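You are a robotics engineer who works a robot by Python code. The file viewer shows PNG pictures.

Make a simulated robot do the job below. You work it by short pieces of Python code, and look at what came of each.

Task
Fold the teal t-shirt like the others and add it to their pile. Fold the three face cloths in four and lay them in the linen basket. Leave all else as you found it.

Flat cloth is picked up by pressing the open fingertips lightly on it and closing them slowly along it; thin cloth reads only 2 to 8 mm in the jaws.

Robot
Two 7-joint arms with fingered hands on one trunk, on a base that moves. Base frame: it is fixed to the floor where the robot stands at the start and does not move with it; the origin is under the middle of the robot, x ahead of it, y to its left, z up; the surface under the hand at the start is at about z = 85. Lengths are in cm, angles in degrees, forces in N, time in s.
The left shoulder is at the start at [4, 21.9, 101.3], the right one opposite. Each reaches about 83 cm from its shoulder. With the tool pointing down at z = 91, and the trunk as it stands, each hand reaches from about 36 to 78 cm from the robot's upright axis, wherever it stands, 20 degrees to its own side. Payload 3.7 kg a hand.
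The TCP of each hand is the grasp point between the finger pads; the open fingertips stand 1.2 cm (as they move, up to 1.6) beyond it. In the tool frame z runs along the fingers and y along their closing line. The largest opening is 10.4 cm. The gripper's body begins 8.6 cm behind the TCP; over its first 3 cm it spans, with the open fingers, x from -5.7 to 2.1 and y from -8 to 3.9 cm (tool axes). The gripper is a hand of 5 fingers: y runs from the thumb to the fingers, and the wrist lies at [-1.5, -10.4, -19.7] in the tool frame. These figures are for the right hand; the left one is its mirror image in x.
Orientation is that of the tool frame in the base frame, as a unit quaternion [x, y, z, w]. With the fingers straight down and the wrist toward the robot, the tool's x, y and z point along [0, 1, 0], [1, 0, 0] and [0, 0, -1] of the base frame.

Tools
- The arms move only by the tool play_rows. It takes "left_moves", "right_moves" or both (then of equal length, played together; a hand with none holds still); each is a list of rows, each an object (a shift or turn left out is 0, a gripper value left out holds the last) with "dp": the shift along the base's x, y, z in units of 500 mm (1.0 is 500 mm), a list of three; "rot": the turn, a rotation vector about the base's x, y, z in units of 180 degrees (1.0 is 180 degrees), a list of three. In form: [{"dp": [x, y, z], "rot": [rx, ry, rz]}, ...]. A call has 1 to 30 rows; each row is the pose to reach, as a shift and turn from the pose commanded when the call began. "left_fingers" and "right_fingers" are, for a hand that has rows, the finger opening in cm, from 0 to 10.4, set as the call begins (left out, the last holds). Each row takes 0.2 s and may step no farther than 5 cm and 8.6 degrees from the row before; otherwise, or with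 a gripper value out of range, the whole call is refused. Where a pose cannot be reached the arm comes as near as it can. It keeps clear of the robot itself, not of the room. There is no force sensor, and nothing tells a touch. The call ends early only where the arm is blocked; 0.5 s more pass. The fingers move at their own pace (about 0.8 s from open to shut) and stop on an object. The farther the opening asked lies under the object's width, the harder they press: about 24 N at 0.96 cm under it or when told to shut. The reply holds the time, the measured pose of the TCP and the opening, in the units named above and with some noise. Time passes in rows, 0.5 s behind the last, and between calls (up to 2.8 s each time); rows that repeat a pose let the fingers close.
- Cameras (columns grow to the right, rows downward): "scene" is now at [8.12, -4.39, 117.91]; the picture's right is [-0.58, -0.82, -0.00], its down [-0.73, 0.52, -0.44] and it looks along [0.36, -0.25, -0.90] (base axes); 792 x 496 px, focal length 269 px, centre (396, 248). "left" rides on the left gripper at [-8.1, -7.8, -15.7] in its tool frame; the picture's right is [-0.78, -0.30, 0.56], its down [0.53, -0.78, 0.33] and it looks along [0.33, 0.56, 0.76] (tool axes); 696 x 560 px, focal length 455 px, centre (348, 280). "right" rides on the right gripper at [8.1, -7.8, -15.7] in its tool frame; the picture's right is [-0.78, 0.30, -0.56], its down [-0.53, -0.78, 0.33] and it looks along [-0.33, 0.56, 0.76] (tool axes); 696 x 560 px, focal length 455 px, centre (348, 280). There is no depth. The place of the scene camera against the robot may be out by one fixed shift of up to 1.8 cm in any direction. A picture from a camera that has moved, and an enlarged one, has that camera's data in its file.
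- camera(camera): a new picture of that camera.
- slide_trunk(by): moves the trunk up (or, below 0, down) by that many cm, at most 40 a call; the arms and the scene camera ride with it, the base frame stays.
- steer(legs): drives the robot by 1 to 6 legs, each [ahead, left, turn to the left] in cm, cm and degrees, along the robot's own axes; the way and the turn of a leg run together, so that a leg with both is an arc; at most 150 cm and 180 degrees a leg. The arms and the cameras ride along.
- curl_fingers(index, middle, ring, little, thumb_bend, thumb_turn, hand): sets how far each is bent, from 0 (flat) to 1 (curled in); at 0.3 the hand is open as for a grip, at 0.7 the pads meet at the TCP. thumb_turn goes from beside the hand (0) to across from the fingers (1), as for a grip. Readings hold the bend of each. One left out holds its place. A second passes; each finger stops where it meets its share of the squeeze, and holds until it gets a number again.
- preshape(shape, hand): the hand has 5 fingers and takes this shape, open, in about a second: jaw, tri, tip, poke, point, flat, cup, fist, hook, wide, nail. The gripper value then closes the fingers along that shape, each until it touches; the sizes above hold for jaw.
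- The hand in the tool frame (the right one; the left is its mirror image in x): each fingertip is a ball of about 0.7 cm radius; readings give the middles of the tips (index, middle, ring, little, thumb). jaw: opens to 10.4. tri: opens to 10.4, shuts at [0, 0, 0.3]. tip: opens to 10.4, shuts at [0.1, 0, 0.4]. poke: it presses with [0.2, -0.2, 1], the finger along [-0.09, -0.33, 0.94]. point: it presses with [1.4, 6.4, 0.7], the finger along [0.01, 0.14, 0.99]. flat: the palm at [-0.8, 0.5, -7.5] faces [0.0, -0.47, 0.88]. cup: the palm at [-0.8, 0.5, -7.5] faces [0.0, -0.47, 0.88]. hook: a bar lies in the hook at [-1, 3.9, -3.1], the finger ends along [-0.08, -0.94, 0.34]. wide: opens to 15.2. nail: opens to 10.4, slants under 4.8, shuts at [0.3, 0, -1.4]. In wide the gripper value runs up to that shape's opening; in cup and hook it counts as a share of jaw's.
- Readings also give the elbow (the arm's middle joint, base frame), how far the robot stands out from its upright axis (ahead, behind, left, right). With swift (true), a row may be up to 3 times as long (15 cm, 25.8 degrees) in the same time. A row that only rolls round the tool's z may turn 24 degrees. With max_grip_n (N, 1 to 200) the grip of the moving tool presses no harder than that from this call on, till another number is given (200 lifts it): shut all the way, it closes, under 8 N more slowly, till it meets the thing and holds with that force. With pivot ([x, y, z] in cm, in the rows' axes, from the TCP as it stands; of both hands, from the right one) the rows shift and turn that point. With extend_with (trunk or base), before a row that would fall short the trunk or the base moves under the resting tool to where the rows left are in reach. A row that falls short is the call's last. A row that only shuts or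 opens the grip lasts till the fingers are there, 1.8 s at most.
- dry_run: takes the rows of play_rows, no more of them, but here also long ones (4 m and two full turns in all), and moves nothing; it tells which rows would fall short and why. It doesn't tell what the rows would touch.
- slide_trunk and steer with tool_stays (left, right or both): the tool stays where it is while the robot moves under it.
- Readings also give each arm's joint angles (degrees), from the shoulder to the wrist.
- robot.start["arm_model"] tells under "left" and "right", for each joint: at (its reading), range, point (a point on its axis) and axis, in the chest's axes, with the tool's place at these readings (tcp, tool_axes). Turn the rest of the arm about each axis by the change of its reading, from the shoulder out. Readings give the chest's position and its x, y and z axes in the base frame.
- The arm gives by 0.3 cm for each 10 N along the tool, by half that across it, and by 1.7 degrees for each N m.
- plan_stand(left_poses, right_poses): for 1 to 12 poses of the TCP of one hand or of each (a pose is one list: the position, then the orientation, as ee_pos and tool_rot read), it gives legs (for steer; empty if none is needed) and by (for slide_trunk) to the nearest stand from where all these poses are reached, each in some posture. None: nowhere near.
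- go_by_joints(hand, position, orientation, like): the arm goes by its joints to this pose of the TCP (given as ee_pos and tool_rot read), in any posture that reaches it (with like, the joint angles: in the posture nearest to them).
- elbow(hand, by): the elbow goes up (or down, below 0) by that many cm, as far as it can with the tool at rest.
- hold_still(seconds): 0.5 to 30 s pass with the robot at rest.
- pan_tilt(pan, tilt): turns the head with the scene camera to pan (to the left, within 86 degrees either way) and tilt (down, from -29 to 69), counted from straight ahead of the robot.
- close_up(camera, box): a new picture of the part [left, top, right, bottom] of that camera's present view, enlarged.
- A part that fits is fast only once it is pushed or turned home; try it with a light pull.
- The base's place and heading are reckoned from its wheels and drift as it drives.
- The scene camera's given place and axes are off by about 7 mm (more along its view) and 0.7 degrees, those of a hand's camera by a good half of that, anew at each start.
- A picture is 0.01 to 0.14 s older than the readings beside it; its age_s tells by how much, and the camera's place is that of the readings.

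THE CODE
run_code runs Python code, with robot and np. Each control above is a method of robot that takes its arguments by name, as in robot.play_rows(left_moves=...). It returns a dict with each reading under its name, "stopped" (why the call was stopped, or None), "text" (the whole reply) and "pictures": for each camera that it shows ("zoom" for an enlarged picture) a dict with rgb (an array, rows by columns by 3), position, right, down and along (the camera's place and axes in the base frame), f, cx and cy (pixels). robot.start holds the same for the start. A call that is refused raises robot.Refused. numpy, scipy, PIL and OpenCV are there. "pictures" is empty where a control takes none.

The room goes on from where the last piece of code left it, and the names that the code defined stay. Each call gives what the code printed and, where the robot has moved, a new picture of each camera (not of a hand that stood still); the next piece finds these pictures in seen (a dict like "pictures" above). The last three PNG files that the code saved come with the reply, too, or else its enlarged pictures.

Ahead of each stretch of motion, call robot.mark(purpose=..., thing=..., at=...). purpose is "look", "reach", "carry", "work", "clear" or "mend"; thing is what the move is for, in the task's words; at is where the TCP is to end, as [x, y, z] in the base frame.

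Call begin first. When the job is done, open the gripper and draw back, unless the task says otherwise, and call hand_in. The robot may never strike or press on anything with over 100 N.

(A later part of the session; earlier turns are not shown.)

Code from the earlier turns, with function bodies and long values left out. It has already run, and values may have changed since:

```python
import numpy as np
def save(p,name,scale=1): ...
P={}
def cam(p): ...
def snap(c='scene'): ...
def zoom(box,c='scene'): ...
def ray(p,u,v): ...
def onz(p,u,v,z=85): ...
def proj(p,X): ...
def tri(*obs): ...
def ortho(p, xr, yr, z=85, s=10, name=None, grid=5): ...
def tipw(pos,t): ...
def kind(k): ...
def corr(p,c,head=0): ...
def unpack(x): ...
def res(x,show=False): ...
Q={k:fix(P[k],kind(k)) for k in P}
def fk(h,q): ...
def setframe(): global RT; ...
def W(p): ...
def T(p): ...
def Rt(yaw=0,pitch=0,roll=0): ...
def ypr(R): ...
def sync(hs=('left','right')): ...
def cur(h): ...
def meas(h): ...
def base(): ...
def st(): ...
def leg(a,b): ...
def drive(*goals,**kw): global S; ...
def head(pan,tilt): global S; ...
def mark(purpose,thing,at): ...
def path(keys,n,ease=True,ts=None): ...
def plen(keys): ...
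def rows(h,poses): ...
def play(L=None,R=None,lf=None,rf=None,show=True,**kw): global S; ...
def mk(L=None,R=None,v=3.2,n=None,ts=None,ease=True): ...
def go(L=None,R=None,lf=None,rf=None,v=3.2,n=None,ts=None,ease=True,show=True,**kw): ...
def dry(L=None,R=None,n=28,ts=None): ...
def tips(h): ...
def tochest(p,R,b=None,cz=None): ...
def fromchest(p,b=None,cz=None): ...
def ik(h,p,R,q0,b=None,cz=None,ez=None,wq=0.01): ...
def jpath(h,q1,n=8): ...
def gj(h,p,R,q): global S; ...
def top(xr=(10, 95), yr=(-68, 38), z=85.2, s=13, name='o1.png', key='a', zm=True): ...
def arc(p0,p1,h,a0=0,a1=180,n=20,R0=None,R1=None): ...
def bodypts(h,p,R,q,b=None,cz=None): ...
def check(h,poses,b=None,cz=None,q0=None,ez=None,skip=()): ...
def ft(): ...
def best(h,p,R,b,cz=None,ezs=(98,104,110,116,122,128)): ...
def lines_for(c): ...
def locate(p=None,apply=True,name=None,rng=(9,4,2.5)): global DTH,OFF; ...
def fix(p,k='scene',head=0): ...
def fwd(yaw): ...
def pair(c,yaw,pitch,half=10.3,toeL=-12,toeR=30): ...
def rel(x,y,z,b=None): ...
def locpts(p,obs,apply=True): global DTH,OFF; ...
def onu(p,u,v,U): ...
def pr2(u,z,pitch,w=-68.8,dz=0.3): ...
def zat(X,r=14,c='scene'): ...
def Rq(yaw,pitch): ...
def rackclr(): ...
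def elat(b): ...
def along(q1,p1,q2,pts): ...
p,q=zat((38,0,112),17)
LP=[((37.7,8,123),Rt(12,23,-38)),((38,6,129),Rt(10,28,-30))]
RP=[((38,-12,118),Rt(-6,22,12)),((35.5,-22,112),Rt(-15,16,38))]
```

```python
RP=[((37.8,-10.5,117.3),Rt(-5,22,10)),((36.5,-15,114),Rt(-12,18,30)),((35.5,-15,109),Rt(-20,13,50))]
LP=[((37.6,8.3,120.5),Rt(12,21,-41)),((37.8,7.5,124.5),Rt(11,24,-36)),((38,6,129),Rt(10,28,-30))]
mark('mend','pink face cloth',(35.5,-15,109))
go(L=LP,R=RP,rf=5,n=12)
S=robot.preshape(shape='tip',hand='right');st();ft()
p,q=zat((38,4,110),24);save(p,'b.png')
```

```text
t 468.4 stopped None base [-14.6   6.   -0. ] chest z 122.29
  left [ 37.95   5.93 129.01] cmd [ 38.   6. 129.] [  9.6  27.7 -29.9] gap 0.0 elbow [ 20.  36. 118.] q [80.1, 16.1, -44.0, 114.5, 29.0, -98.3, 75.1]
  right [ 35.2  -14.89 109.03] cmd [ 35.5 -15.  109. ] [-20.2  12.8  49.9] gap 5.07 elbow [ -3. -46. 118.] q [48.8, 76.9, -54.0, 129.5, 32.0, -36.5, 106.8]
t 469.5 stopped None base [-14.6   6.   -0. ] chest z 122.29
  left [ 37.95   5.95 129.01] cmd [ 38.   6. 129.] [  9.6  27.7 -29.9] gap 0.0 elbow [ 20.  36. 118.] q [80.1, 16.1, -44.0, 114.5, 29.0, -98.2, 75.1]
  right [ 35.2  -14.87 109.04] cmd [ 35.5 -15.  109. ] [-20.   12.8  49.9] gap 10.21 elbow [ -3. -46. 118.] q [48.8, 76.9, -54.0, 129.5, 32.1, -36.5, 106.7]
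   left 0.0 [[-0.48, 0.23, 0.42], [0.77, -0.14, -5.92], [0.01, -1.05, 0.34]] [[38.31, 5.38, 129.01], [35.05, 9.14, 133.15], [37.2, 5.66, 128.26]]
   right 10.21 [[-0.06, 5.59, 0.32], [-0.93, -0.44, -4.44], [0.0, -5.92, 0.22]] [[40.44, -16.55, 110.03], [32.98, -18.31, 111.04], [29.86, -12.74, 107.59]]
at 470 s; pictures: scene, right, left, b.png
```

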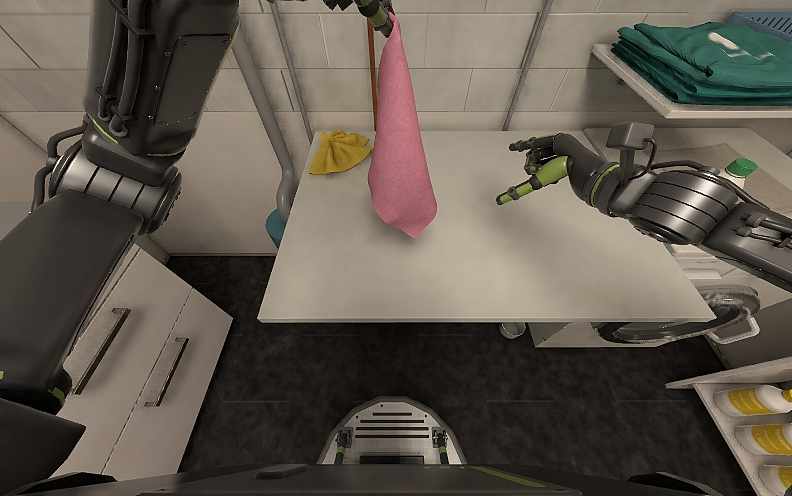

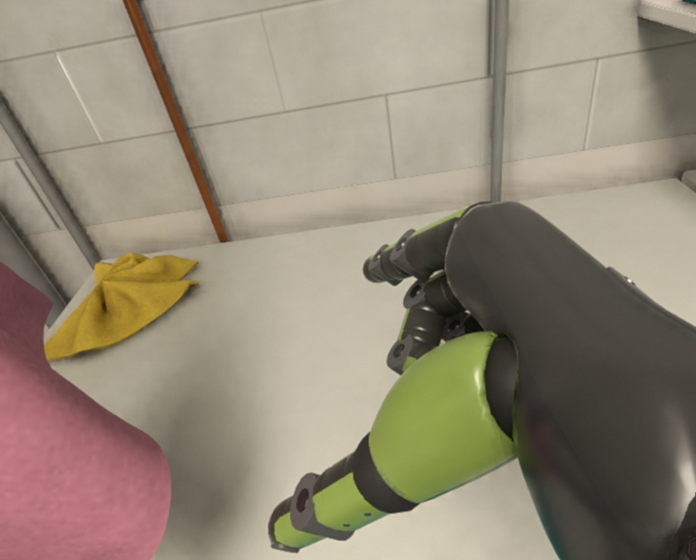

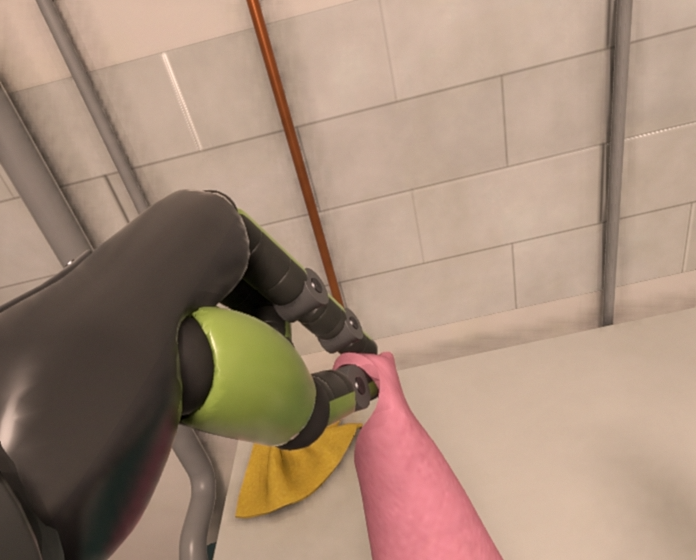

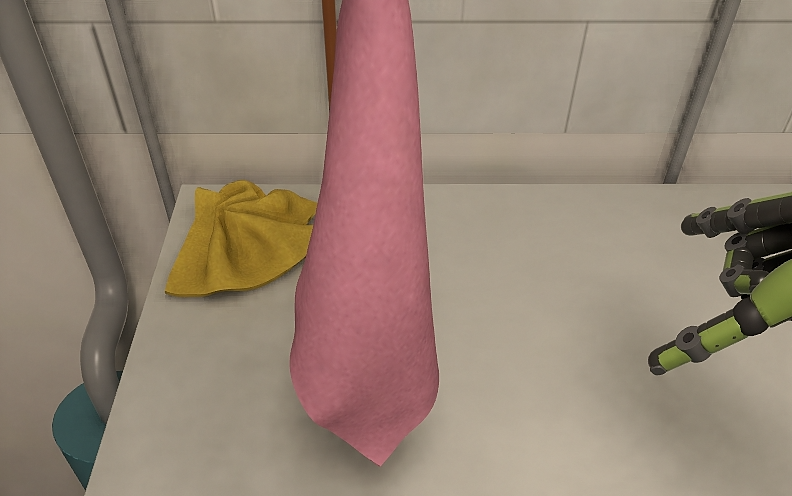

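```python
p,q=zat((38,4,104),16);save(p,'b.png');P['m1']=p;Q['m1']=q
pr=snap('right');qr=fix(pr,'right');save(pr,'a.png',1.2)
pl=snap('left');save(pl,'c.png');print(qr['position'])
for X in[(42,3,104),(42,7,104),(40,1,104),(44,4,104)]: print(X,np.round(proj(qr,X)),np.round(proj(q,X)))
```

```text
[ 22.90640506 -17.2327228  123.4360966 ]
(42, 3, 104) [ 85. 375.] [419. 192.]
(42, 7, 104) [ 28. 381.] [334. 192.]
(40, 1, 104) [101. 397.] [463. 219.]
(44, 4, 104) [ 85. 353.] [397. 165.]
at 476 s; pictures: b.png, a.png, c.png
```

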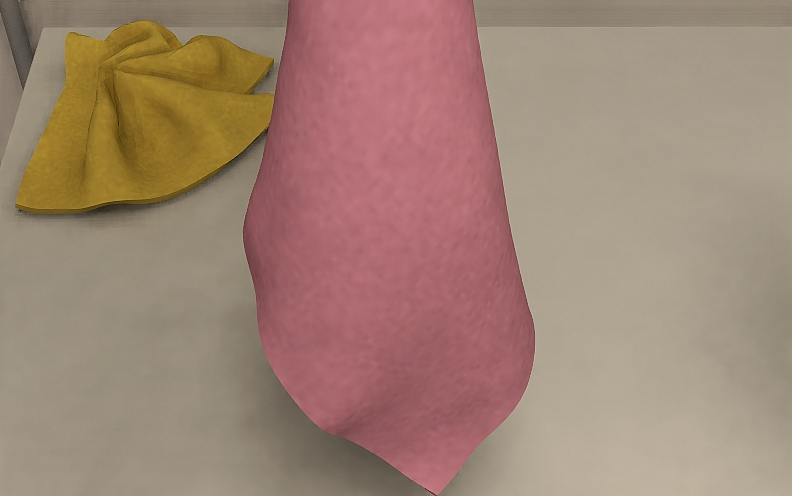

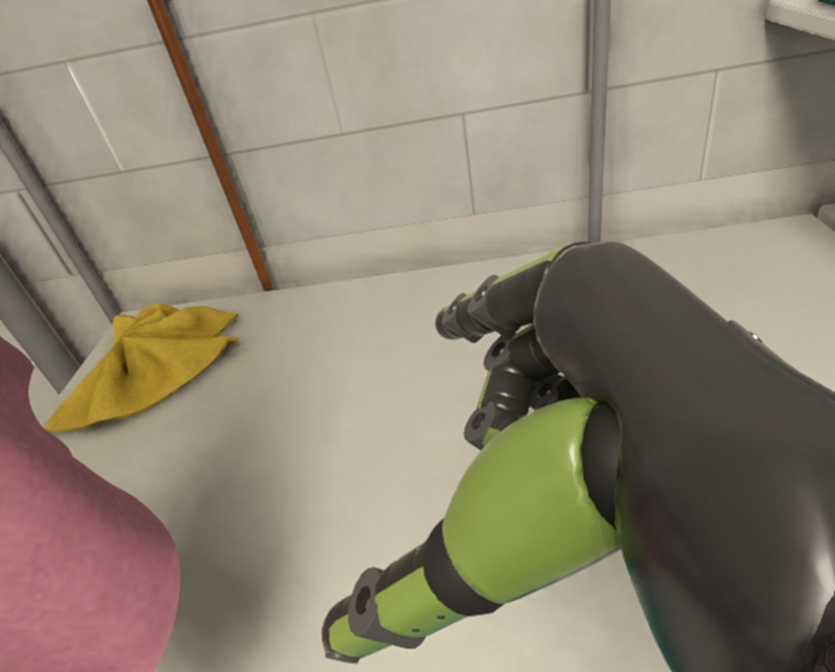

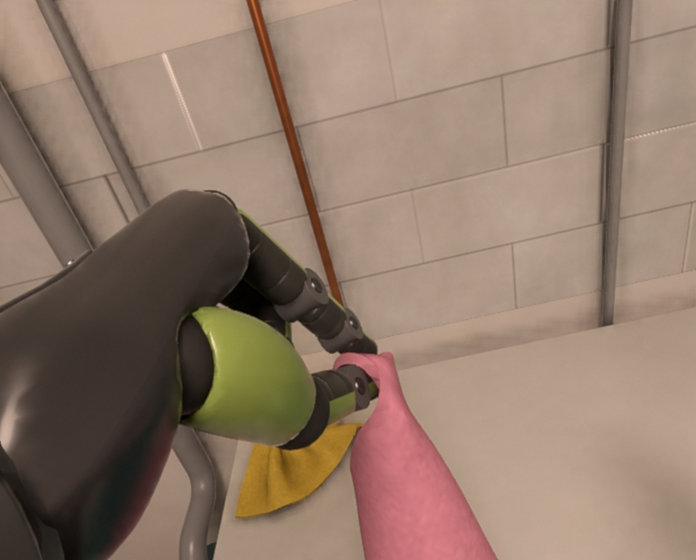

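```python
for yaw,pt,rl,pos in[(-75,25,0,(38,10,128)),(-90,30,0,(36,10,127)),(-110,30,0,(34,12,127)),(-120,35,0,(32,12,126)),(-135,35,0,(32,14,126))]:
    print(yaw)
    check('left',[((37,8,128.5),Rt(yaw*.4,28,-15)),((36,10,128),Rt(yaw*.7,28,-8)),(pos,Rt(yaw,pt,rl))])
```

```text
-75
left [ 37.    8.  128.5] [-30.  28. -15.] q [75, 22, -32, 106, 59, -83, 33] err 0.0 lim 32 el [19, 39, 116] (np.float64(25.9), 'elbow', 'table')
left [ 36  10 128] [-52.5  28.   -8. ] q [73, 23, -25, 99, 76, -83, 7] err 0.0 lim 32 el [18, 40, 116] (np.float64(25.1), 'elbow', 'table')
left [ 38  10 128] [-75.  25.   0.] q [78, 17, -24, 80, 87, -90, -21] err 0.0 lim 25 el [20, 37, 118] (np.float64(27.2), 'elbow', 'table')
-90
left [ 37.    8.  128.5] [-36.  28. -15.] q [74, 21, -28, 103, 64, -82, 25] err 0.0 lim 33 el [19, 38, 116] (np.float64(25.0), 'elbow', 'table')
left [ 36  10 128] [-63.  28.  -8.] q [73, 19, -21, 91, 83, -87, -5] err 0.0 lim 28 el [19, 38, 115] (np.float64(24.7), 'elbow', 'table')
left [ 36  10 127] [-90.  30.   0.] q [75, 14, -18, 75, 96, -96, -33] err 0.0 lim 19 el [20, 35, 116] (np.float64(25.2), 'elbow', 'table')
-110
left [ 37.    8.  128.5] [-44.  28. -15.] q [72, 18, -23, 98, 69, -84, 15] err 0.0 lim 31 el [19, 37, 115] (np.float64(24.1), 'elbow', 'table')
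left [ 36  10 128] [-77.  28.  -8.] q [75, 13, -16, 78, 90, -96, -20] err 0.0 lim 19 el [20, 35, 116] (np.float64(25.4), 'elbow', 'table')
left [ 34  12 127] [-110.   30.   -0.] q [80, 9, -13, 59, 102, -113, -47] err 0.0 lim 2 el [21, 32, 119] (np.float64(27.7), 'elbow', 'table')
-120
left [ 37.    8.  128.5] [-48.  28. -15.] q [72, 16, -21, 95, 72, -86, 10] err 0.0 lim 29 el [19, 36, 115] (np.float64(23.8), 'elbow', 'table')
left [ 36  10 128] [-84.  28.  -8.] q [77, 11, -15, 71, 92, -101, -27] err 0.0 lim 14 el [20, 33, 117] (np.float64(26.4), 'elbow', 'table')
left [ 32  12 126] [-120.   35.    0.] q [79, 9, -17, 57, 113, -115, -51] err 0.0 lim 0 el [21, 32, 118] (np.float64(27.0), 'elbow', 'table')
-135
left [ 37.    8.  128.5] [-54.  28. -15.] q [72, 13, -18, 90, 75, -89, 2] err 0.0 lim 26 el [20, 35, 115] (np.float64(23.7), 'elbow', 'table')
left [ 36  10 128] [-94.5  28.   -8. ] q [82, 6, -12, 58, 94, -109, -37] err 0.0 lim 6 el [21, 31, 120] (np.float64(28.6), 'elbow', 'table')
left [ 32  14 126] [-135.   35.    0.] q [100, 18, -81, 40, 164, -115, -81] err 0.66 lim 0 el [20, 36, 128] (np.float64(36.7), 'wrist', 'pipe2')
at 476 s; pictures: none, as the robot has not moved
```

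```python
LP=[((37,8,128),Rt(-36,28,-15)),((36,11,126.5),Rt(-88,28,0))]
RP=[((36.5,-11,106.5),Rt(-10,11,56)),((37,-7,104),Rt(0,10,62))]
check('right',RP)
dry(L=LP,R=RP,n=20)
```

```text
right [ 36.5 -11.  106.5] [-10.  11.  56.] q [53, 71, -63, 119, 44, -20, 93] err 0.0 lim 25 el [0, -45, 116] (np.float64(21.9), 'palm', 'table')
right [ 37  -7 104] [ 0. 10. 62.] q [44, 61, -55, 108, 90, -16, 41] err 0.0 lim 36 el [2, -43, 111] (np.float64(18.3), 'palm', 'table')
every row is in reach
left fingertips at the last pose, as now bent (base frame): [[33.6, 15.9, 126.3], [34.3, 19.4, 131.7], [35.9, 20.3, 132.2], [37.0, 20.8, 132.5], [33.9, 17.1, 125.9]]
right fingertips at the last pose, as now bent (base frame): [[43.0, 0.0, 104.9], [37.5, -5.7, 105.3], [37.6, -7.1, 104.3], [37.8, -8.3, 103.5], [31.6, -1.7, 102.9]]
at 479 s; pictures: scene
```

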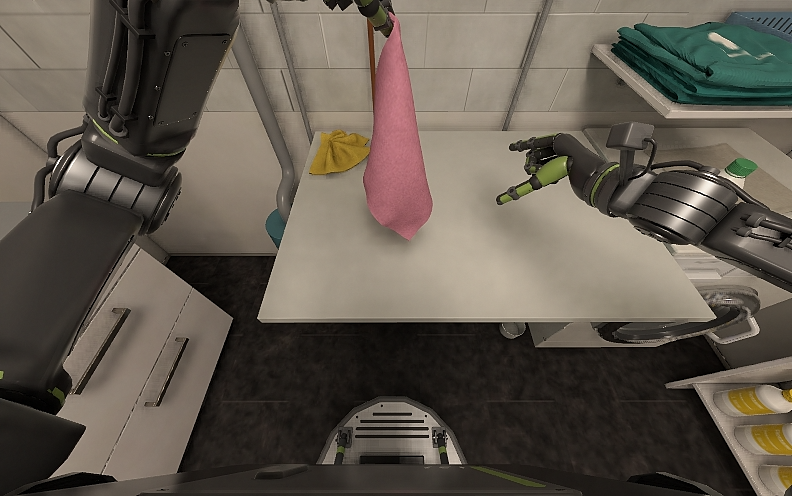

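```python
RP=[((36.5,-11,106.5),Rt(-15,12,55)),((37,-7,104),Rt(-10,10,60))]
mark('reach','pink face cloth corner',(37,-7,104))
go(L=LP,R=RP,rf=3.2,n=20)
ft()
p,q=zat((36,8,104),16);save(p,'b.png');P['m1']=p;Q['m1']=q
```

```text
t 483.6 stopped None base [-14.6   6.   -0. ] chest z 122.36
  left [ 35.83  11.05 126.52] cmd [ 36.   11.  126.5] [-88.   28.   -0.3] gap 0.0 elbow [ 19.  39. 118.] q [77.1, 21.4, -26.9, 78.4, 102.6, -90.3, -31.5]
  right [ 36.78  -6.8  104.04] cmd [ 37.  -7. 104.] [-9.9 10.  59.9] gap 3.08 elbow [  2. -43. 112.] q [45.6, 63.3, -60.0, 118.4, 28.9, -20.9, 104.7]
   left 0.0 [[-0.48, 0.23, 0.42], [0.77, -0.14, -5.92], [0.13, -1.02, 0.28]] [[35.36, 10.64, 126.26], [36.53, 13.98, 131.68], [35.93, 11.83, 125.79]]
   right 3.08 [[0.02, 2.28, 0.4], [-0.94, -0.38, -4.67], [0.01, -2.4, 0.3]] [[39.09, -6.84, 104.26], [35.38, -11.13, 105.48], [34.52, -6.14, 103.48]]
at 484 s; pictures: scene, right, left, b.png
```

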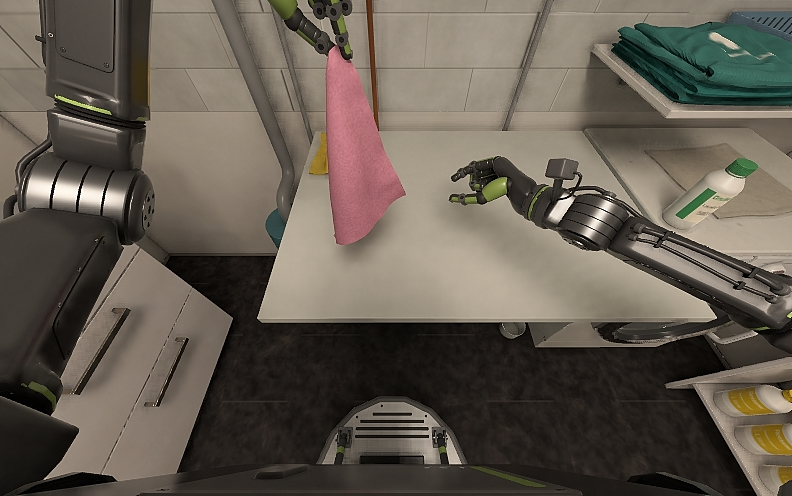

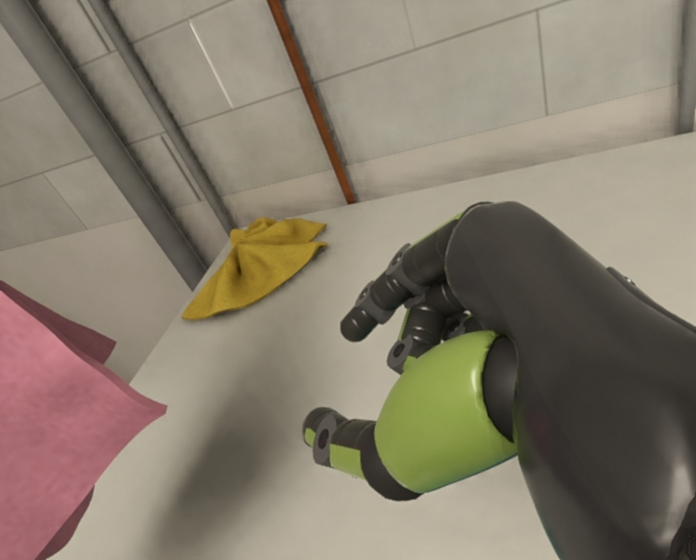

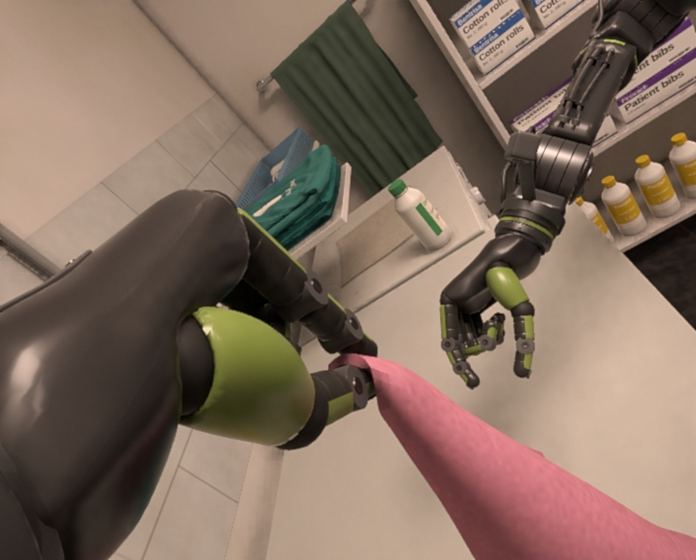

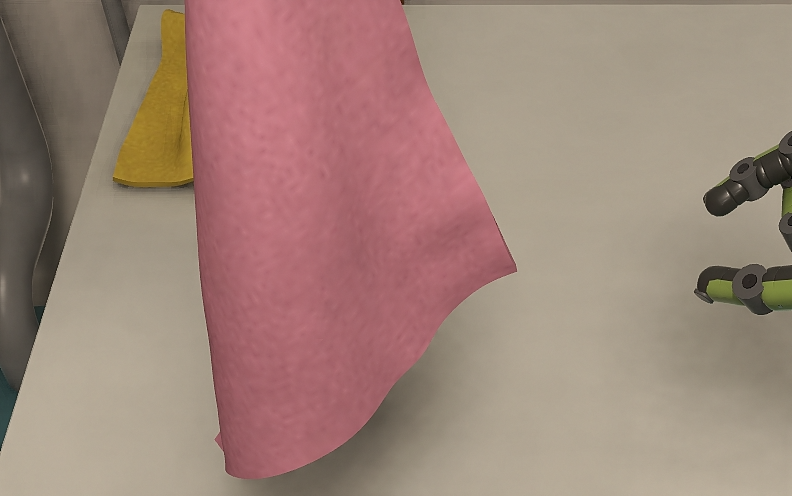

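```python
p,q=zat((35,5,104),10);save(p,'b.png');P['m1']=p;Q['m1']=q
pr=snap('right');qr=fix(pr,'right');save(pr,'a.png')
pl=snap('left');ql=fix(pl,'left');save(pl,'c.png')
```

```text
at 484 s; pictures: b.png, a.png, c.png
```

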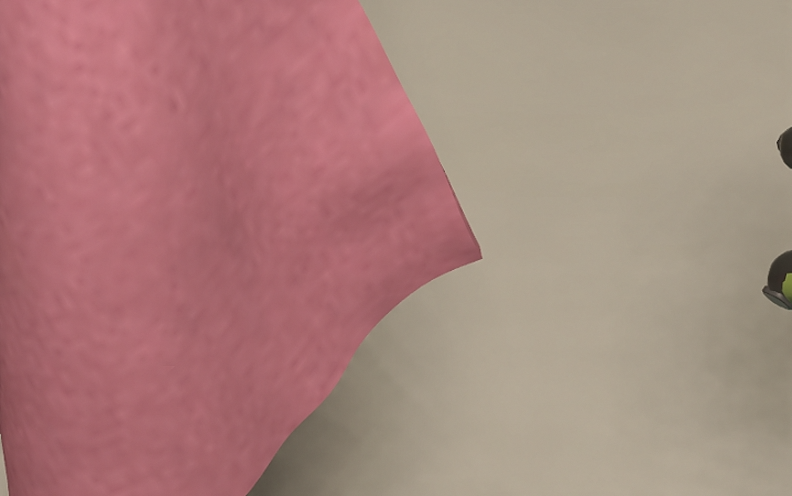

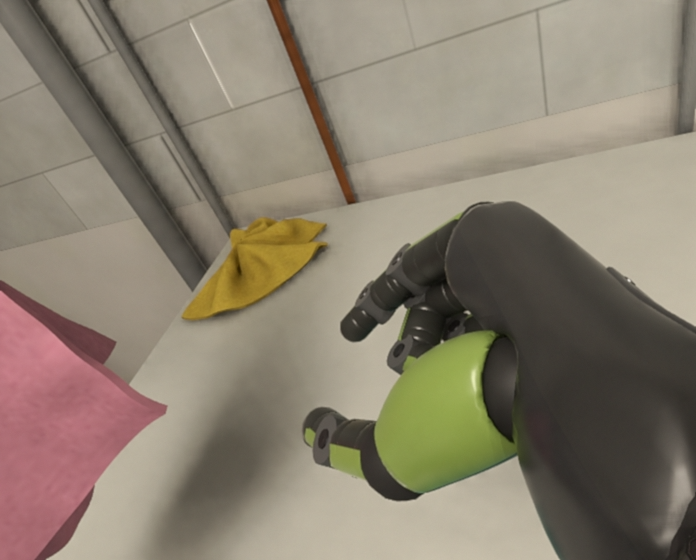

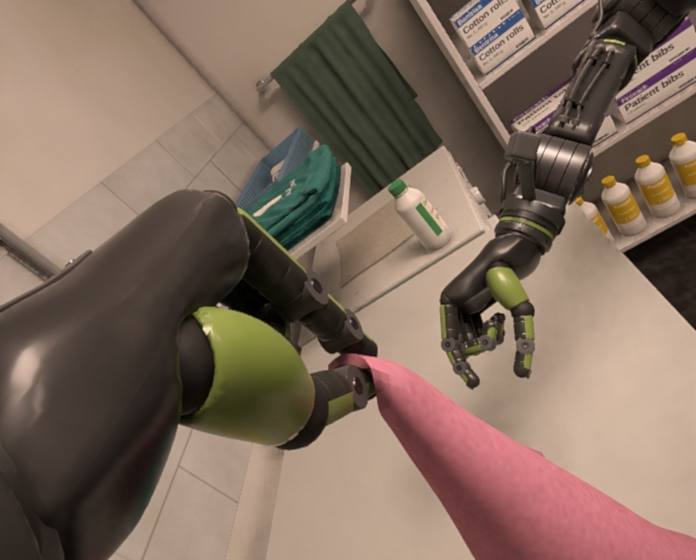

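```python
q=Q['m1']
print('D',tri((q,481,256),(qr,166,410),(ql,543,454)),tri((q,481,256),(qr,166,410)))
side=[(166,407),(135,390),(105,372),(75,350),(40,322),(0,290)]
for p1 in[(458,205),(440,160),(415,110)]: print('side',along(q,p1,qr,side))
bot=[(166,413),(140,431),(118,455),(95,485),(80,505),(60,530)]
for p1 in[(440,273),(405,297),(365,338),(335,385)]: print('bot',along(q,p1,qr,bot))
print(proj(q,tips('right')[0]),proj(q,tips('right')[4]),proj(qr,tips('right')[0]),proj(qr,tips('right')[4]),proj(ql,tips('right')[0]),proj(ql,tips('right')[4]))
```

```text
D (array([ 35.5,   2.5, 103.5]), [0.24, 0.25, 0.16]) (array([ 35.8,   2.7, 103.3]), [0.17, 0.17])
side (array([ 35.9,   3.4, 104.9]), [0.0, 0.0], array([138., 392.]))
side (array([ 35.7,   3.9, 106.6]), [0.0, 0.0], array([104., 371.]))
side (array([ 35.9,   4.6, 108.2]), [0.01, 0.01], array([ 71., 347.]))
bot (array([ 35. ,   3.9, 103.1]), [0.0, 0.0], array([142., 430.]))
bot (array([ 34.6,   4.9, 102.6]), [0.01, 0.01], array([129., 443.]))
bot (array([ 33.6,   6. , 102. ]), [0.01, 0.01], array([107., 469.]))
bot (array([ 32.2,   6.8, 101.5]), [0.0, 0.0], array([ 82., 502.]))
[804.03476771 147.05578074] [794.86292315 276.12840616] [357.28670359 331.59646476] [324.44314483 433.49187603] [472.78856627 382.34136207] [521.58021117 371.34392093]
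at 484 s; pictures: none, as the robot has not moved
```

```python
RR=Rt(0,8,60);tgt=np.array([35.4,3.85,104.4])
RP=[((35.9,-1,104.4),Rt(-4,9,60)),(tgt,RR)]
check('right',RP)
mark('reach','pink face cloth corner',tgt)
go(R=RP,n=7)
ft()
p,q=zat((35,4,104),8);save(p,'b.png')
z=zoom([210,250,480,500],'right');save(z,'c.png');qz=fix(z,'right');print(proj(qz,meas('right')[0]+meas('right')[1].apply([0,0,.4])),proj(q,meas('right')[0]+meas('right')[1].apply([0,0,.4])))
```

```text
right [ 35.9  -1.  104.4] [-4.  9. 60.] q [52, 56, -66, 117, 34, -23, 100] err 0.0 lim 27 el [5, -41, 111] (np.float64(19.0), 'palm', 'table')
right [ 35.4   3.8 104.4] [ 0.  8. 60.] q [55, 49, -69, 115, 35, -26, 99] err 0.0 lim 29 el [8, -39, 110] (np.float64(19.0), 'palm', 'table')
t 486.0 stopped None base [-14.6   6.   -0. ] chest z 122.24
  left [ 35.82  11.11 126.53] cmd [ 36.   11.  126.5] [-87.9  28.   -0.3] gap 0.0 elbow [ 19.  39. 118.] q [77.1, 21.4, -26.9, 78.5, 102.5, -90.2, -31.3]
  right [ 35.26   4.23 104.38] cmd [ 35.4    3.85 104.4 ] [-0.1  8.4 60. ] gap 3.08 elbow [  8. -39. 110.] q [54.1, 49.3, -67.7, 116.9, 33.2, -27.1, 99.9]
   left 0.0 [[-0.48, 0.23, 0.42], [0.77, -0.14, -5.92], [0.13, -1.02, 0.28]] [[35.35, 10.69, 126.27], [36.51, 14.03, 131.69], [35.92, 11.88, 125.8]]
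   right 3.08 [[0.02, 2.28, 0.4], [-0.94, -0.38, -4.67], [0.01, -2.4, 0.3]] [[37.54, 4.58, 104.53], [34.66, -0.29, 105.83], [32.91, 4.5, 103.89]]
[333.58992209 285.92365971] [372.6755018  236.67621395]
at 486 s; pictures: scene, right, b.png, c.png
```

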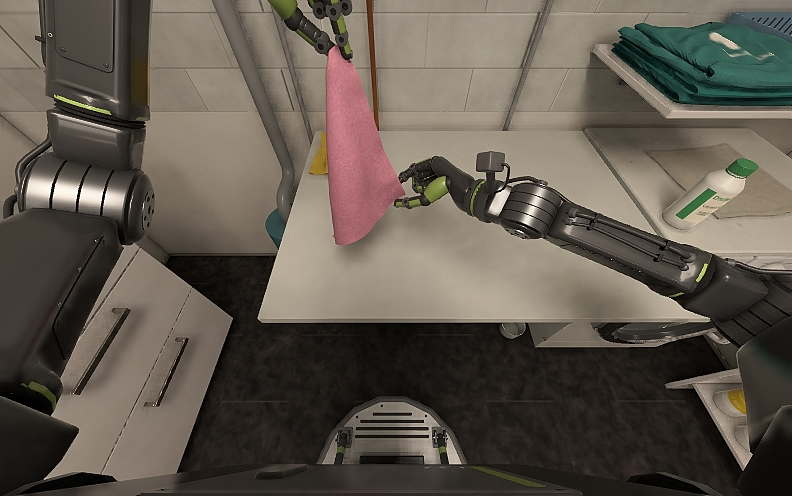

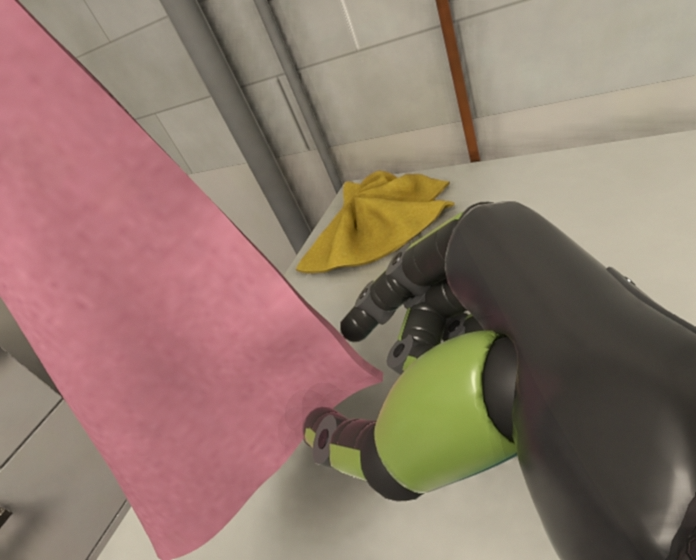

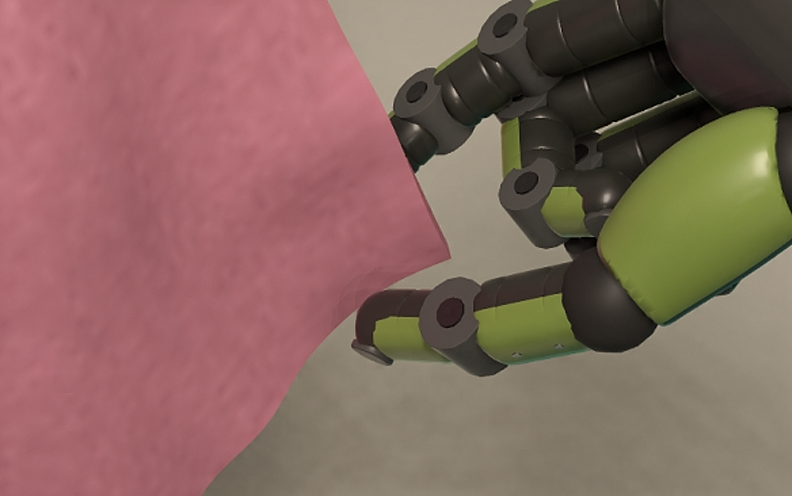

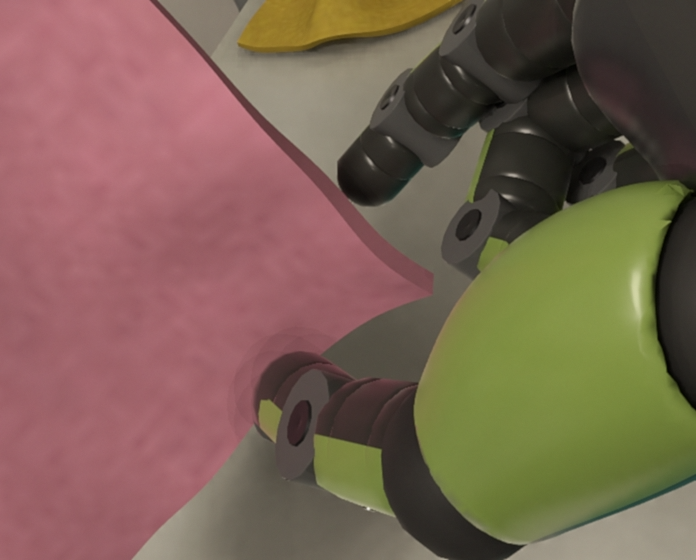

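```python
go(R=[(tgt,RR)],rf=0,n=4,ease=False,max_grip_n=10)
ft()
z=zoom([210,250,480,500],'right');save(z,'c.png')
LP=[((34,10.7,123),Rt(-55,26,0)),((30,11,114),Rt(-16,22,0))]
RP=[((33.5,-4,112),Rt(8,15,35)),((30,-10.5,114),Rt(16,22,0))]
check('left',LP);check('right',RP)
dry(L=LP,R=RP,n=18)
```

```text
t 488.1 stopped None base [-14.6   6.   -0. ] chest z 122.24
  left [ 35.83  11.1  126.53] cmd [ 36.   11.  126.5] [-87.9  28.   -0.3] gap 0.0 elbow [ 19.  39. 118.] q [77.1, 21.4, -26.9, 78.5, 102.5, -90.2, -31.3]
  right [ 35.28   4.24 104.37] cmd [ 35.4    3.85 104.4 ] [-0.1  8.4 60. ] gap 0.0 elbow [  8. -38. 110.] q [54.0, 49.2, -67.7, 116.8, 33.1, -27.1, 99.9]
   left 0.0 [[-0.48, 0.23, 0.42], [0.77, -0.14, -5.92], [0.13, -1.02, 0.28]] [[35.36, 10.68, 126.27], [36.52, 14.02, 131.69], [35.92, 11.87, 125.8]]
   right 0.0 [[0.2, 0.44, 0.42], [-0.9, -0.46, -5.3], [0.05, -1.01, 0.28]] [[35.72, 4.71, 104.4], [34.55, -0.8, 106.15], [34.3, 4.51, 104.13]]
left [ 34.   10.7 123. ] [-55.  26.  -0.] q [66, 26, -26, 110, 71, -83, 7] err 0.0 lim 32 el [16, 41, 112] (np.float64(22.4), 'elbow', 'table')
left [ 30  11 114] [-16.  22.  -0.] q [60, 22, -44, 134, 28, -107, 50] err 0.0 lim 8 el [16, 39, 108] (np.float64(18.2), 'elbow', 'table')
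right [ 33.5  -4.  112. ] [ 8. 15. 35.] q [74, 61, -67, 124, 60, -45, 71] err 0.0 lim 20 el [6, -43, 118] (np.float64(29.5), 'elbow', 'table')
right [ 30.  -10.5 114. ] [16. 22.  0.] q [85, 64, -69, 139, 50, -72, 62] err 0.0 lim 5 el [5, -44, 122] (np.float64(33.0), 'elbow', 'table')
every row is in reach
left fingertips at the last pose, as now bent (base frame): [[28.4, 15.0, 113.8], [25.8, 16.6, 119.5], [25.5, 18.4, 120.0], [25.5, 19.6, 120.4], [27.3, 15.7, 113.4]]
right fingertips at the last pose, as now bent (base frame): [[31.4, -5.1, 113.8], [29.2, -7.3, 119.3], [29.3, -8.9, 119.7], [29.6, -10.1, 120.3], [30.3, -5.8, 113.4]]
at 489 s; pictures: scene, right, c.png
```

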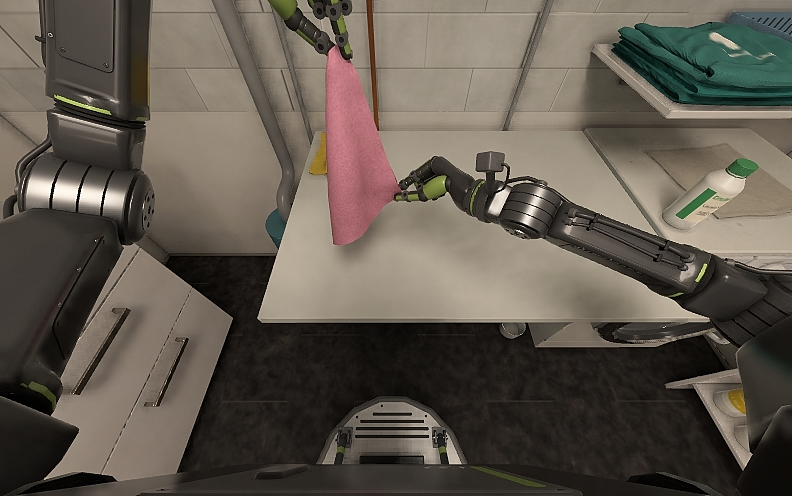

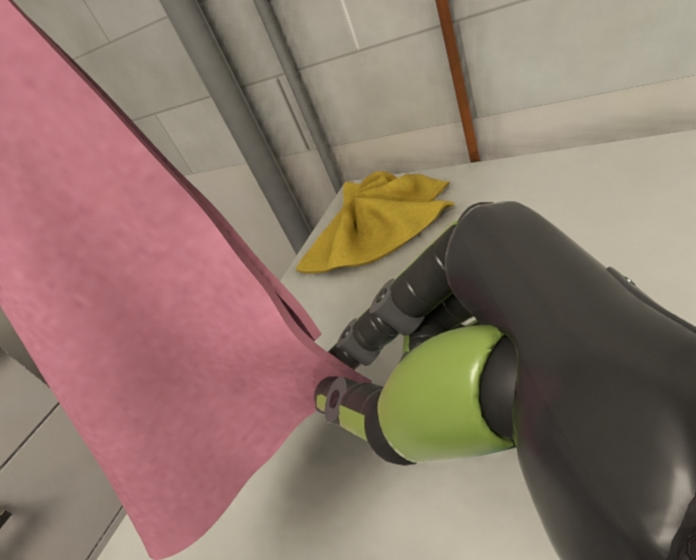

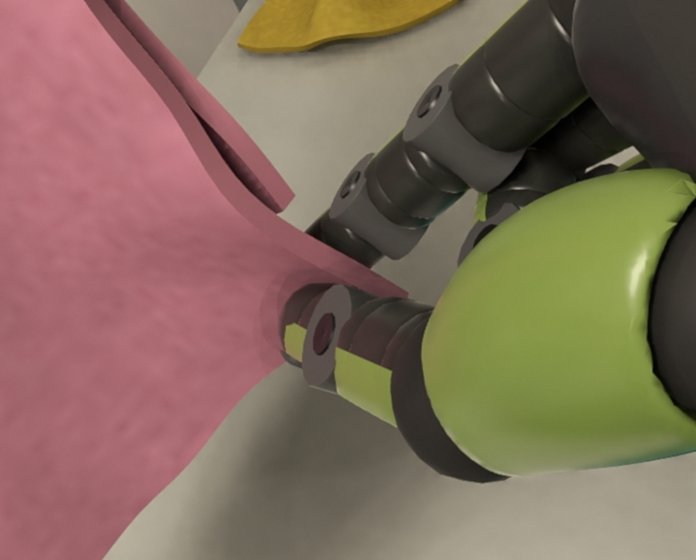

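```python
LP=[((35,10.7,123),Rt(-55,24,0)),((33,11,114),Rt(-16,18,0))]
RP=[((34.5,-4,112),Rt(8,13,35)),((33,-11,114),Rt(16,18,0))]
mark('work','pink face cloth',(33,-11,114))
go(L=LP,R=RP,n=18)
ft()
p,q=zat((33,0,103),22);save(p,'b.png');P['m1']=p;Q['m1']=q
```

```text
t 492.7 stopped None base [-14.6   6.   -0. ] chest z 122.31
  left [ 32.84  10.81 114.05] cmd [ 33.  11. 114.] [-16.   17.7  -0.2] gap 0.0 elbow [ 17.  41. 113.] q [69.1, 27.2, -50.4, 126.8, 37.5, -100.4, 55.1]
  right [ 32.85 -10.8  113.89] cmd [ 33. -11. 114.] [16.1 18.2 -0. ] gap 0.0 elbow [  6. -43. 124.] q [94.1, 62.1, -77.8, 131.3, 56.1, -68.6, 59.1]
   left 0.0 [[-0.48, 0.23, 0.42], [0.77, -0.14, -5.92], [0.13, -1.02, 0.28]] [[33.04, 10.26, 113.72], [31.19, 12.1, 119.64], [32.02, 11.18, 113.47]]
   right 0.0 [[0.2, 0.44, 0.42], [-0.89, -0.16, -5.97], [0.05, -1.01, 0.28]] [[33.32, -10.46, 113.63], [31.15, -12.22, 119.51], [32.0, -11.0, 113.31]]
at 494 s; pictures: scene, right, left, b.png
```

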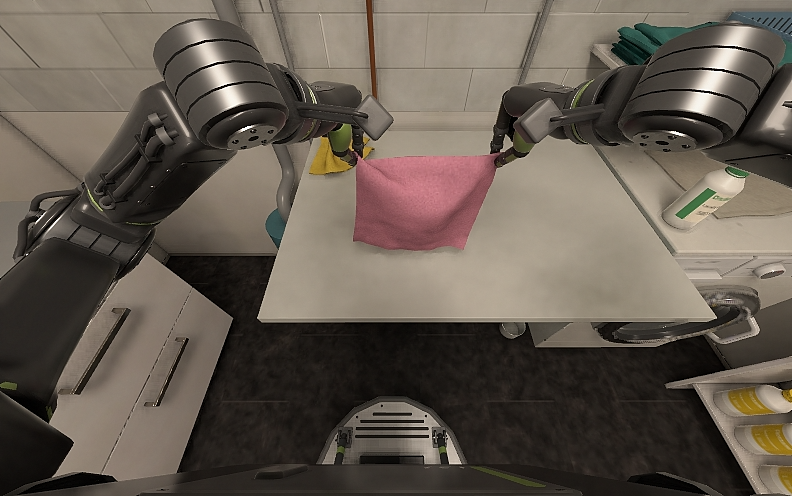

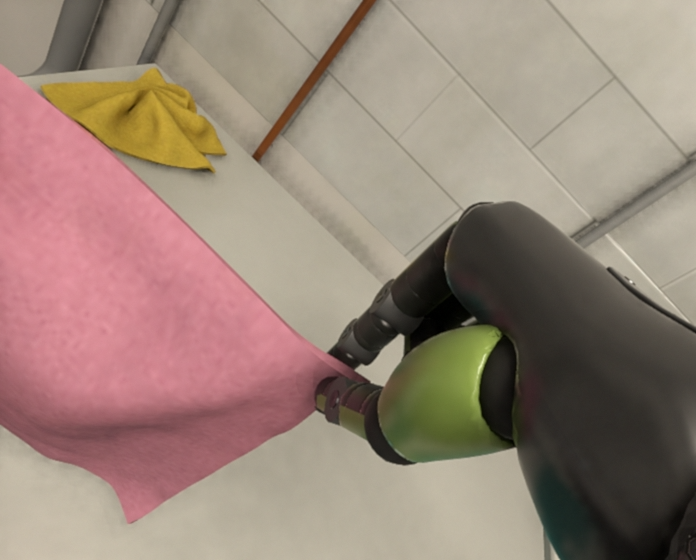

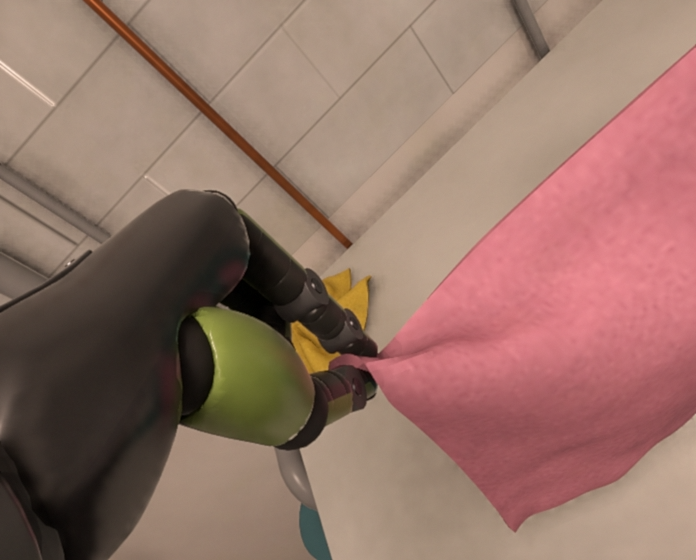

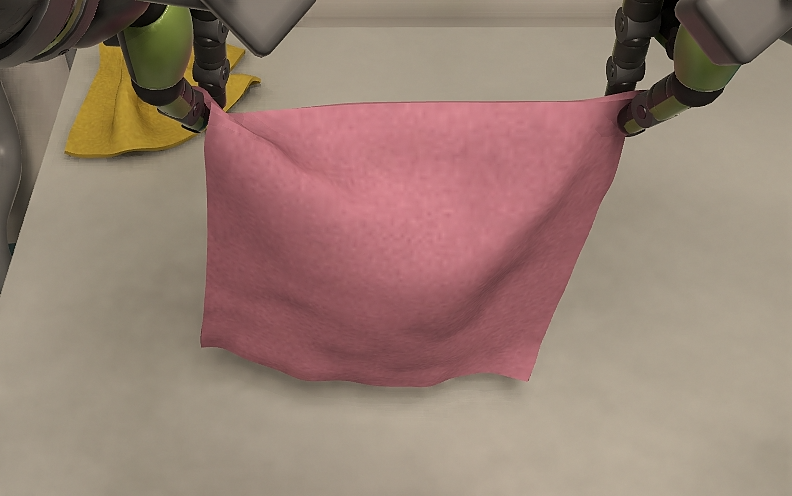

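```python
wl=11.4
K=[(33.8,110.3,18),(37.5,108.0,19),(43,104.2,21),(49.5,97.5,23)]
LP=[((u,wl,z),Rt(-16,pt,0)) for u,z,pt in K];RP=[((u,-wl,z),Rt(16,pt,0)) for u,z,pt in K]
K2=[(45,95.6,28),(41,92,34),(38,87.9,40)]
check('left',LP+[((u,wl,z),Rt(-16,pt,0)) for u,z,pt in K2]);check('right',RP+[((u,-wl,z),Rt(16,pt,0)) for u,z,pt in K2])
mark('work','pink face cloth',(49.5,-wl,97.5))
go(L=LP,R=RP,n=13)
q=top((22,62),(-22,22),z=85.4,s=18)
```

```text
left [ 33.8  11.4 110.3] [-16.  18.   0.] q [64, 30, -53, 126, 32, -94, 54] err 0.0 lim 18 el [15, 42, 111] (np.float64(21.5), 'elbow', 'table')
left [ 37.5  11.4 108. ] [-16.  19.   0.] q [61, 30, -55, 119, 29, -85, 51] err 0.0 lim 25 el [15, 42, 110] (np.float64(20.7), 'elbow', 'table')
left [ 43.   11.4 104.2] [-16.  21.  -0.] q [59, 29, -57, 107, 24, -72, 48] err 0.0 lim 37 el [14, 42, 108] (np.float64(19.2), 'elbow', 'table')
left [49.5 11.4 97.5] [-16.  23.   0.] q [56, 25, -60, 89, 19, -55, 46] err 0.0 lim 48 el [14, 40, 106] (np.float64(16.7), 'elbow', 'table')
left [45.  11.4 95.6] [-16.  28.   0.] q [46, 28, -59, 101, 6, -55, 53] err 0.0 lim 43 el [11, 41, 103] (np.float64(14.2), 'thumbbase', 'table')
left [41.  11.4 92. ] [-16.  34.   0.] q [34, 30, -58, 106, -12, -50, 60] err 0.0 lim 38 el [6, 42, 99] (np.float64(9.6), 'thumbbase', 'table')
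left [38.  11.4 87.9] [-16.  40.  -0.] q [22, 30, -56, 105, -32, -42, 71] err 0.0 lim 39 el [1, 42, 96] (np.float64(4.5), 'thumbbase', 'table')
right [ 33.8 -11.4 110.3] [16. 18. -0.] q [89, 63, -81, 130, 49, -63, 60] err 0.0 lim 14 el [6, -43, 122] (np.float64(30.5), 'thumbbase', 'table')
right [ 37.5 -11.4 108. ] [16. 19. -0.] q [85, 60, -83, 123, 45, -58, 59] err 0.0 lim 21 el [7, -42, 121] (np.float64(28.0), 'thumbbase', 'table')
right [ 43.  -11.4 104.2] [16. 21.  0.] q [80, 55, -84, 111, 38, -49, 58] err 0.0 lim 33 el [9, -41, 119] (np.float64(23.9), 'thumbbase', 'table')
right [ 49.5 -11.4  97.5] [16. 23. -0.] q [73, 46, -85, 92, 30, -37, 58] err 0.0 lim 52 el [12, -37, 116] (np.float64(16.9), 'thumbbase', 'table')
right [ 45.  -11.4  95.6] [16. 28. -0.] q [61, 52, -79, 104, 12, -38, 69] err 0.0 lim 40 el [8, -40, 113] (np.float64(14.2), 'thumbbase', 'table')
right [ 41.  -11.4  92. ] [16. 34. -0.] q [46, 54, -73, 109, -12, -38, 82] err 0.0 lim 35 el [4, -40, 109] (np.float64(9.6), 'thumbbase', 'table')
right [ 38.  -11.4  87.9] [16. 40.  0.] q [31, 53, -68, 108, -39, -37, 98] err 0.0 lim 36 el [1, -40, 105] (np.float64(4.5), 'thumbbase', 'table')
t 497.3 stopped None base [-14.6   6.   -0. ] chest z 122.35
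  left [49.43 11.36 97.61] cmd [49.5 11.4 97.5] [-16.2  22.9   0.1] gap 0.0 elbow [ 14.  40. 106.] q [54.8, 24.8, -58.7, 91.1, 18.3, -56.3, 45.4]
  right [ 49.48 -11.27  97.45] cmd [ 49.5 -11.4  97.5] [16.  23.   0.1] gap 0.0 elbow [ 12. -38. 116.] q [73.1, 46.8, -85.8, 94.3, 29.0, -37.5, 59.3]
at 497 s; pictures: scene, right, left, o1.png
```

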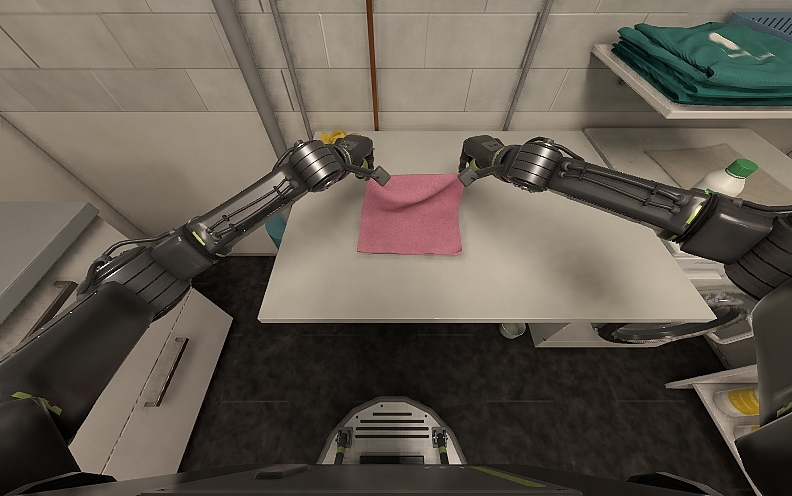

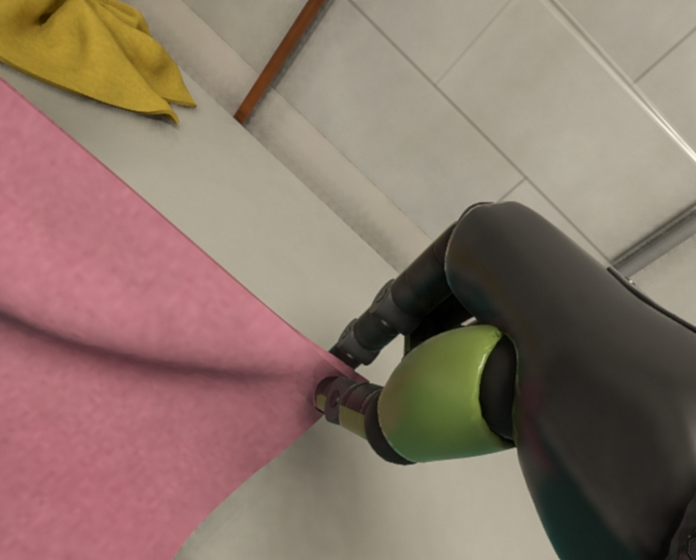

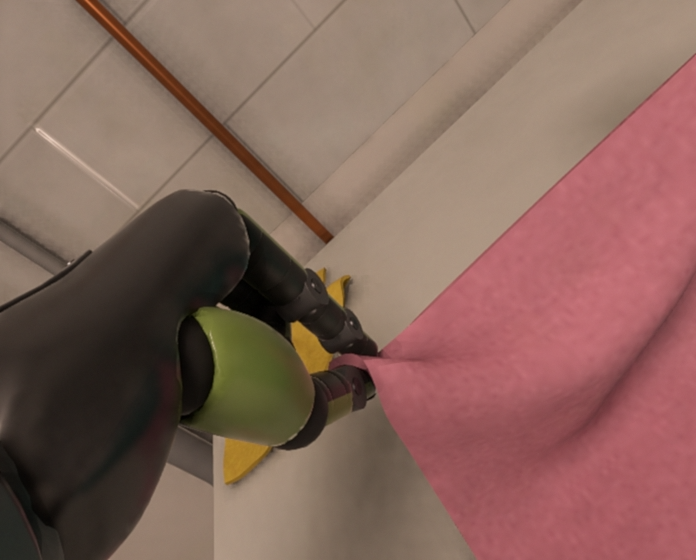

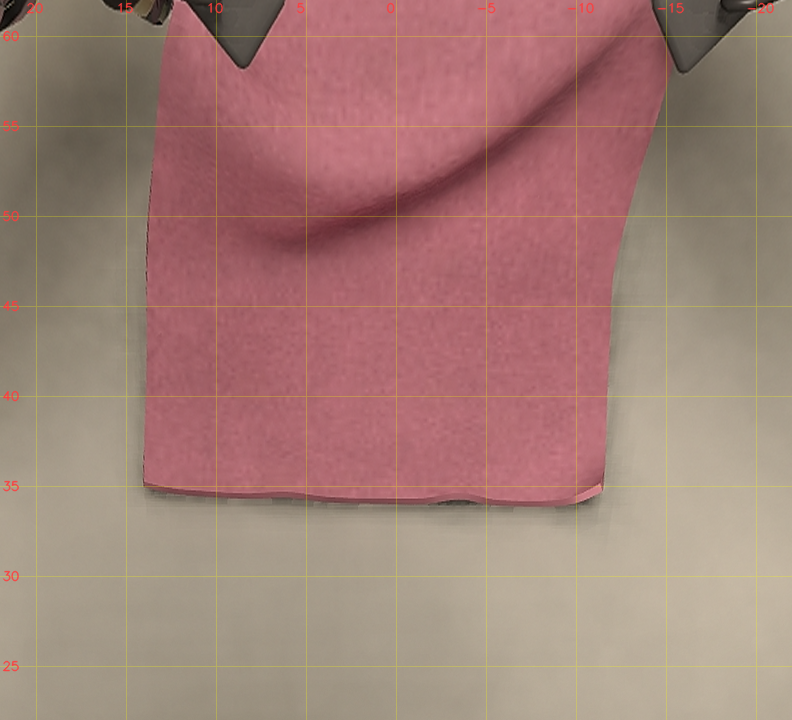

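```python
LP=[((45.3,12.1,95.6),Rt(-16,28,0)),((40.6,12.6,92),Rt(-15,34,0)),((36.6,12.8,87.9),Rt(-14,40,0))]
RP=[((44.7,-10.7,95.6),Rt(15,28,0)),((39.8,-10.3,92),Rt(13,34,0)),((35.6,-10.1,87.9),Rt(10,40,0))]
mark('work','pink face cloth',(35.6,-10.1,87.9))
go(L=LP,R=RP,n=11)
ft()
q=top((22,62),(-22,22),z=85.8,s=18)
```

```text
t 500.1 stopped None base [-14.6   6.   -0. ] chest z 122.24
  left [36.44 12.85 88.09] cmd [36.6 12.8 87.9] [-14.3  39.7   0.1] gap 0.0 elbow [-0. 44. 97.] q [19.8, 32.4, -56.4, 109.9, -34.2, -46.1, 72.4]
  right [35.26 -9.63 87.92] cmd [ 35.6 -10.1  87.9] [10.2 40.  -0.2] gap 0.0 elbow [  2. -39. 105.] q [34.2, 51.5, -77.5, 114.7, -39.0, -53.7, 98.2]
   left 0.0 [[-0.48, 0.23, 0.42], [0.77, -0.14, -5.92], [0.13, -1.02, 0.28]] [[36.75, 12.27, 87.91], [32.86, 14.55, 92.56], [35.88, 13.12, 87.22]]
   right 0.0 [[0.2, 0.44, 0.42], [-0.89, -0.16, -5.97], [0.05, -1.01, 0.28]] [[35.82, -9.33, 87.88], [31.51, -11.18, 92.39], [34.66, -9.69, 87.06]]
at 500 s; pictures: scene, right, left, o1.png
```

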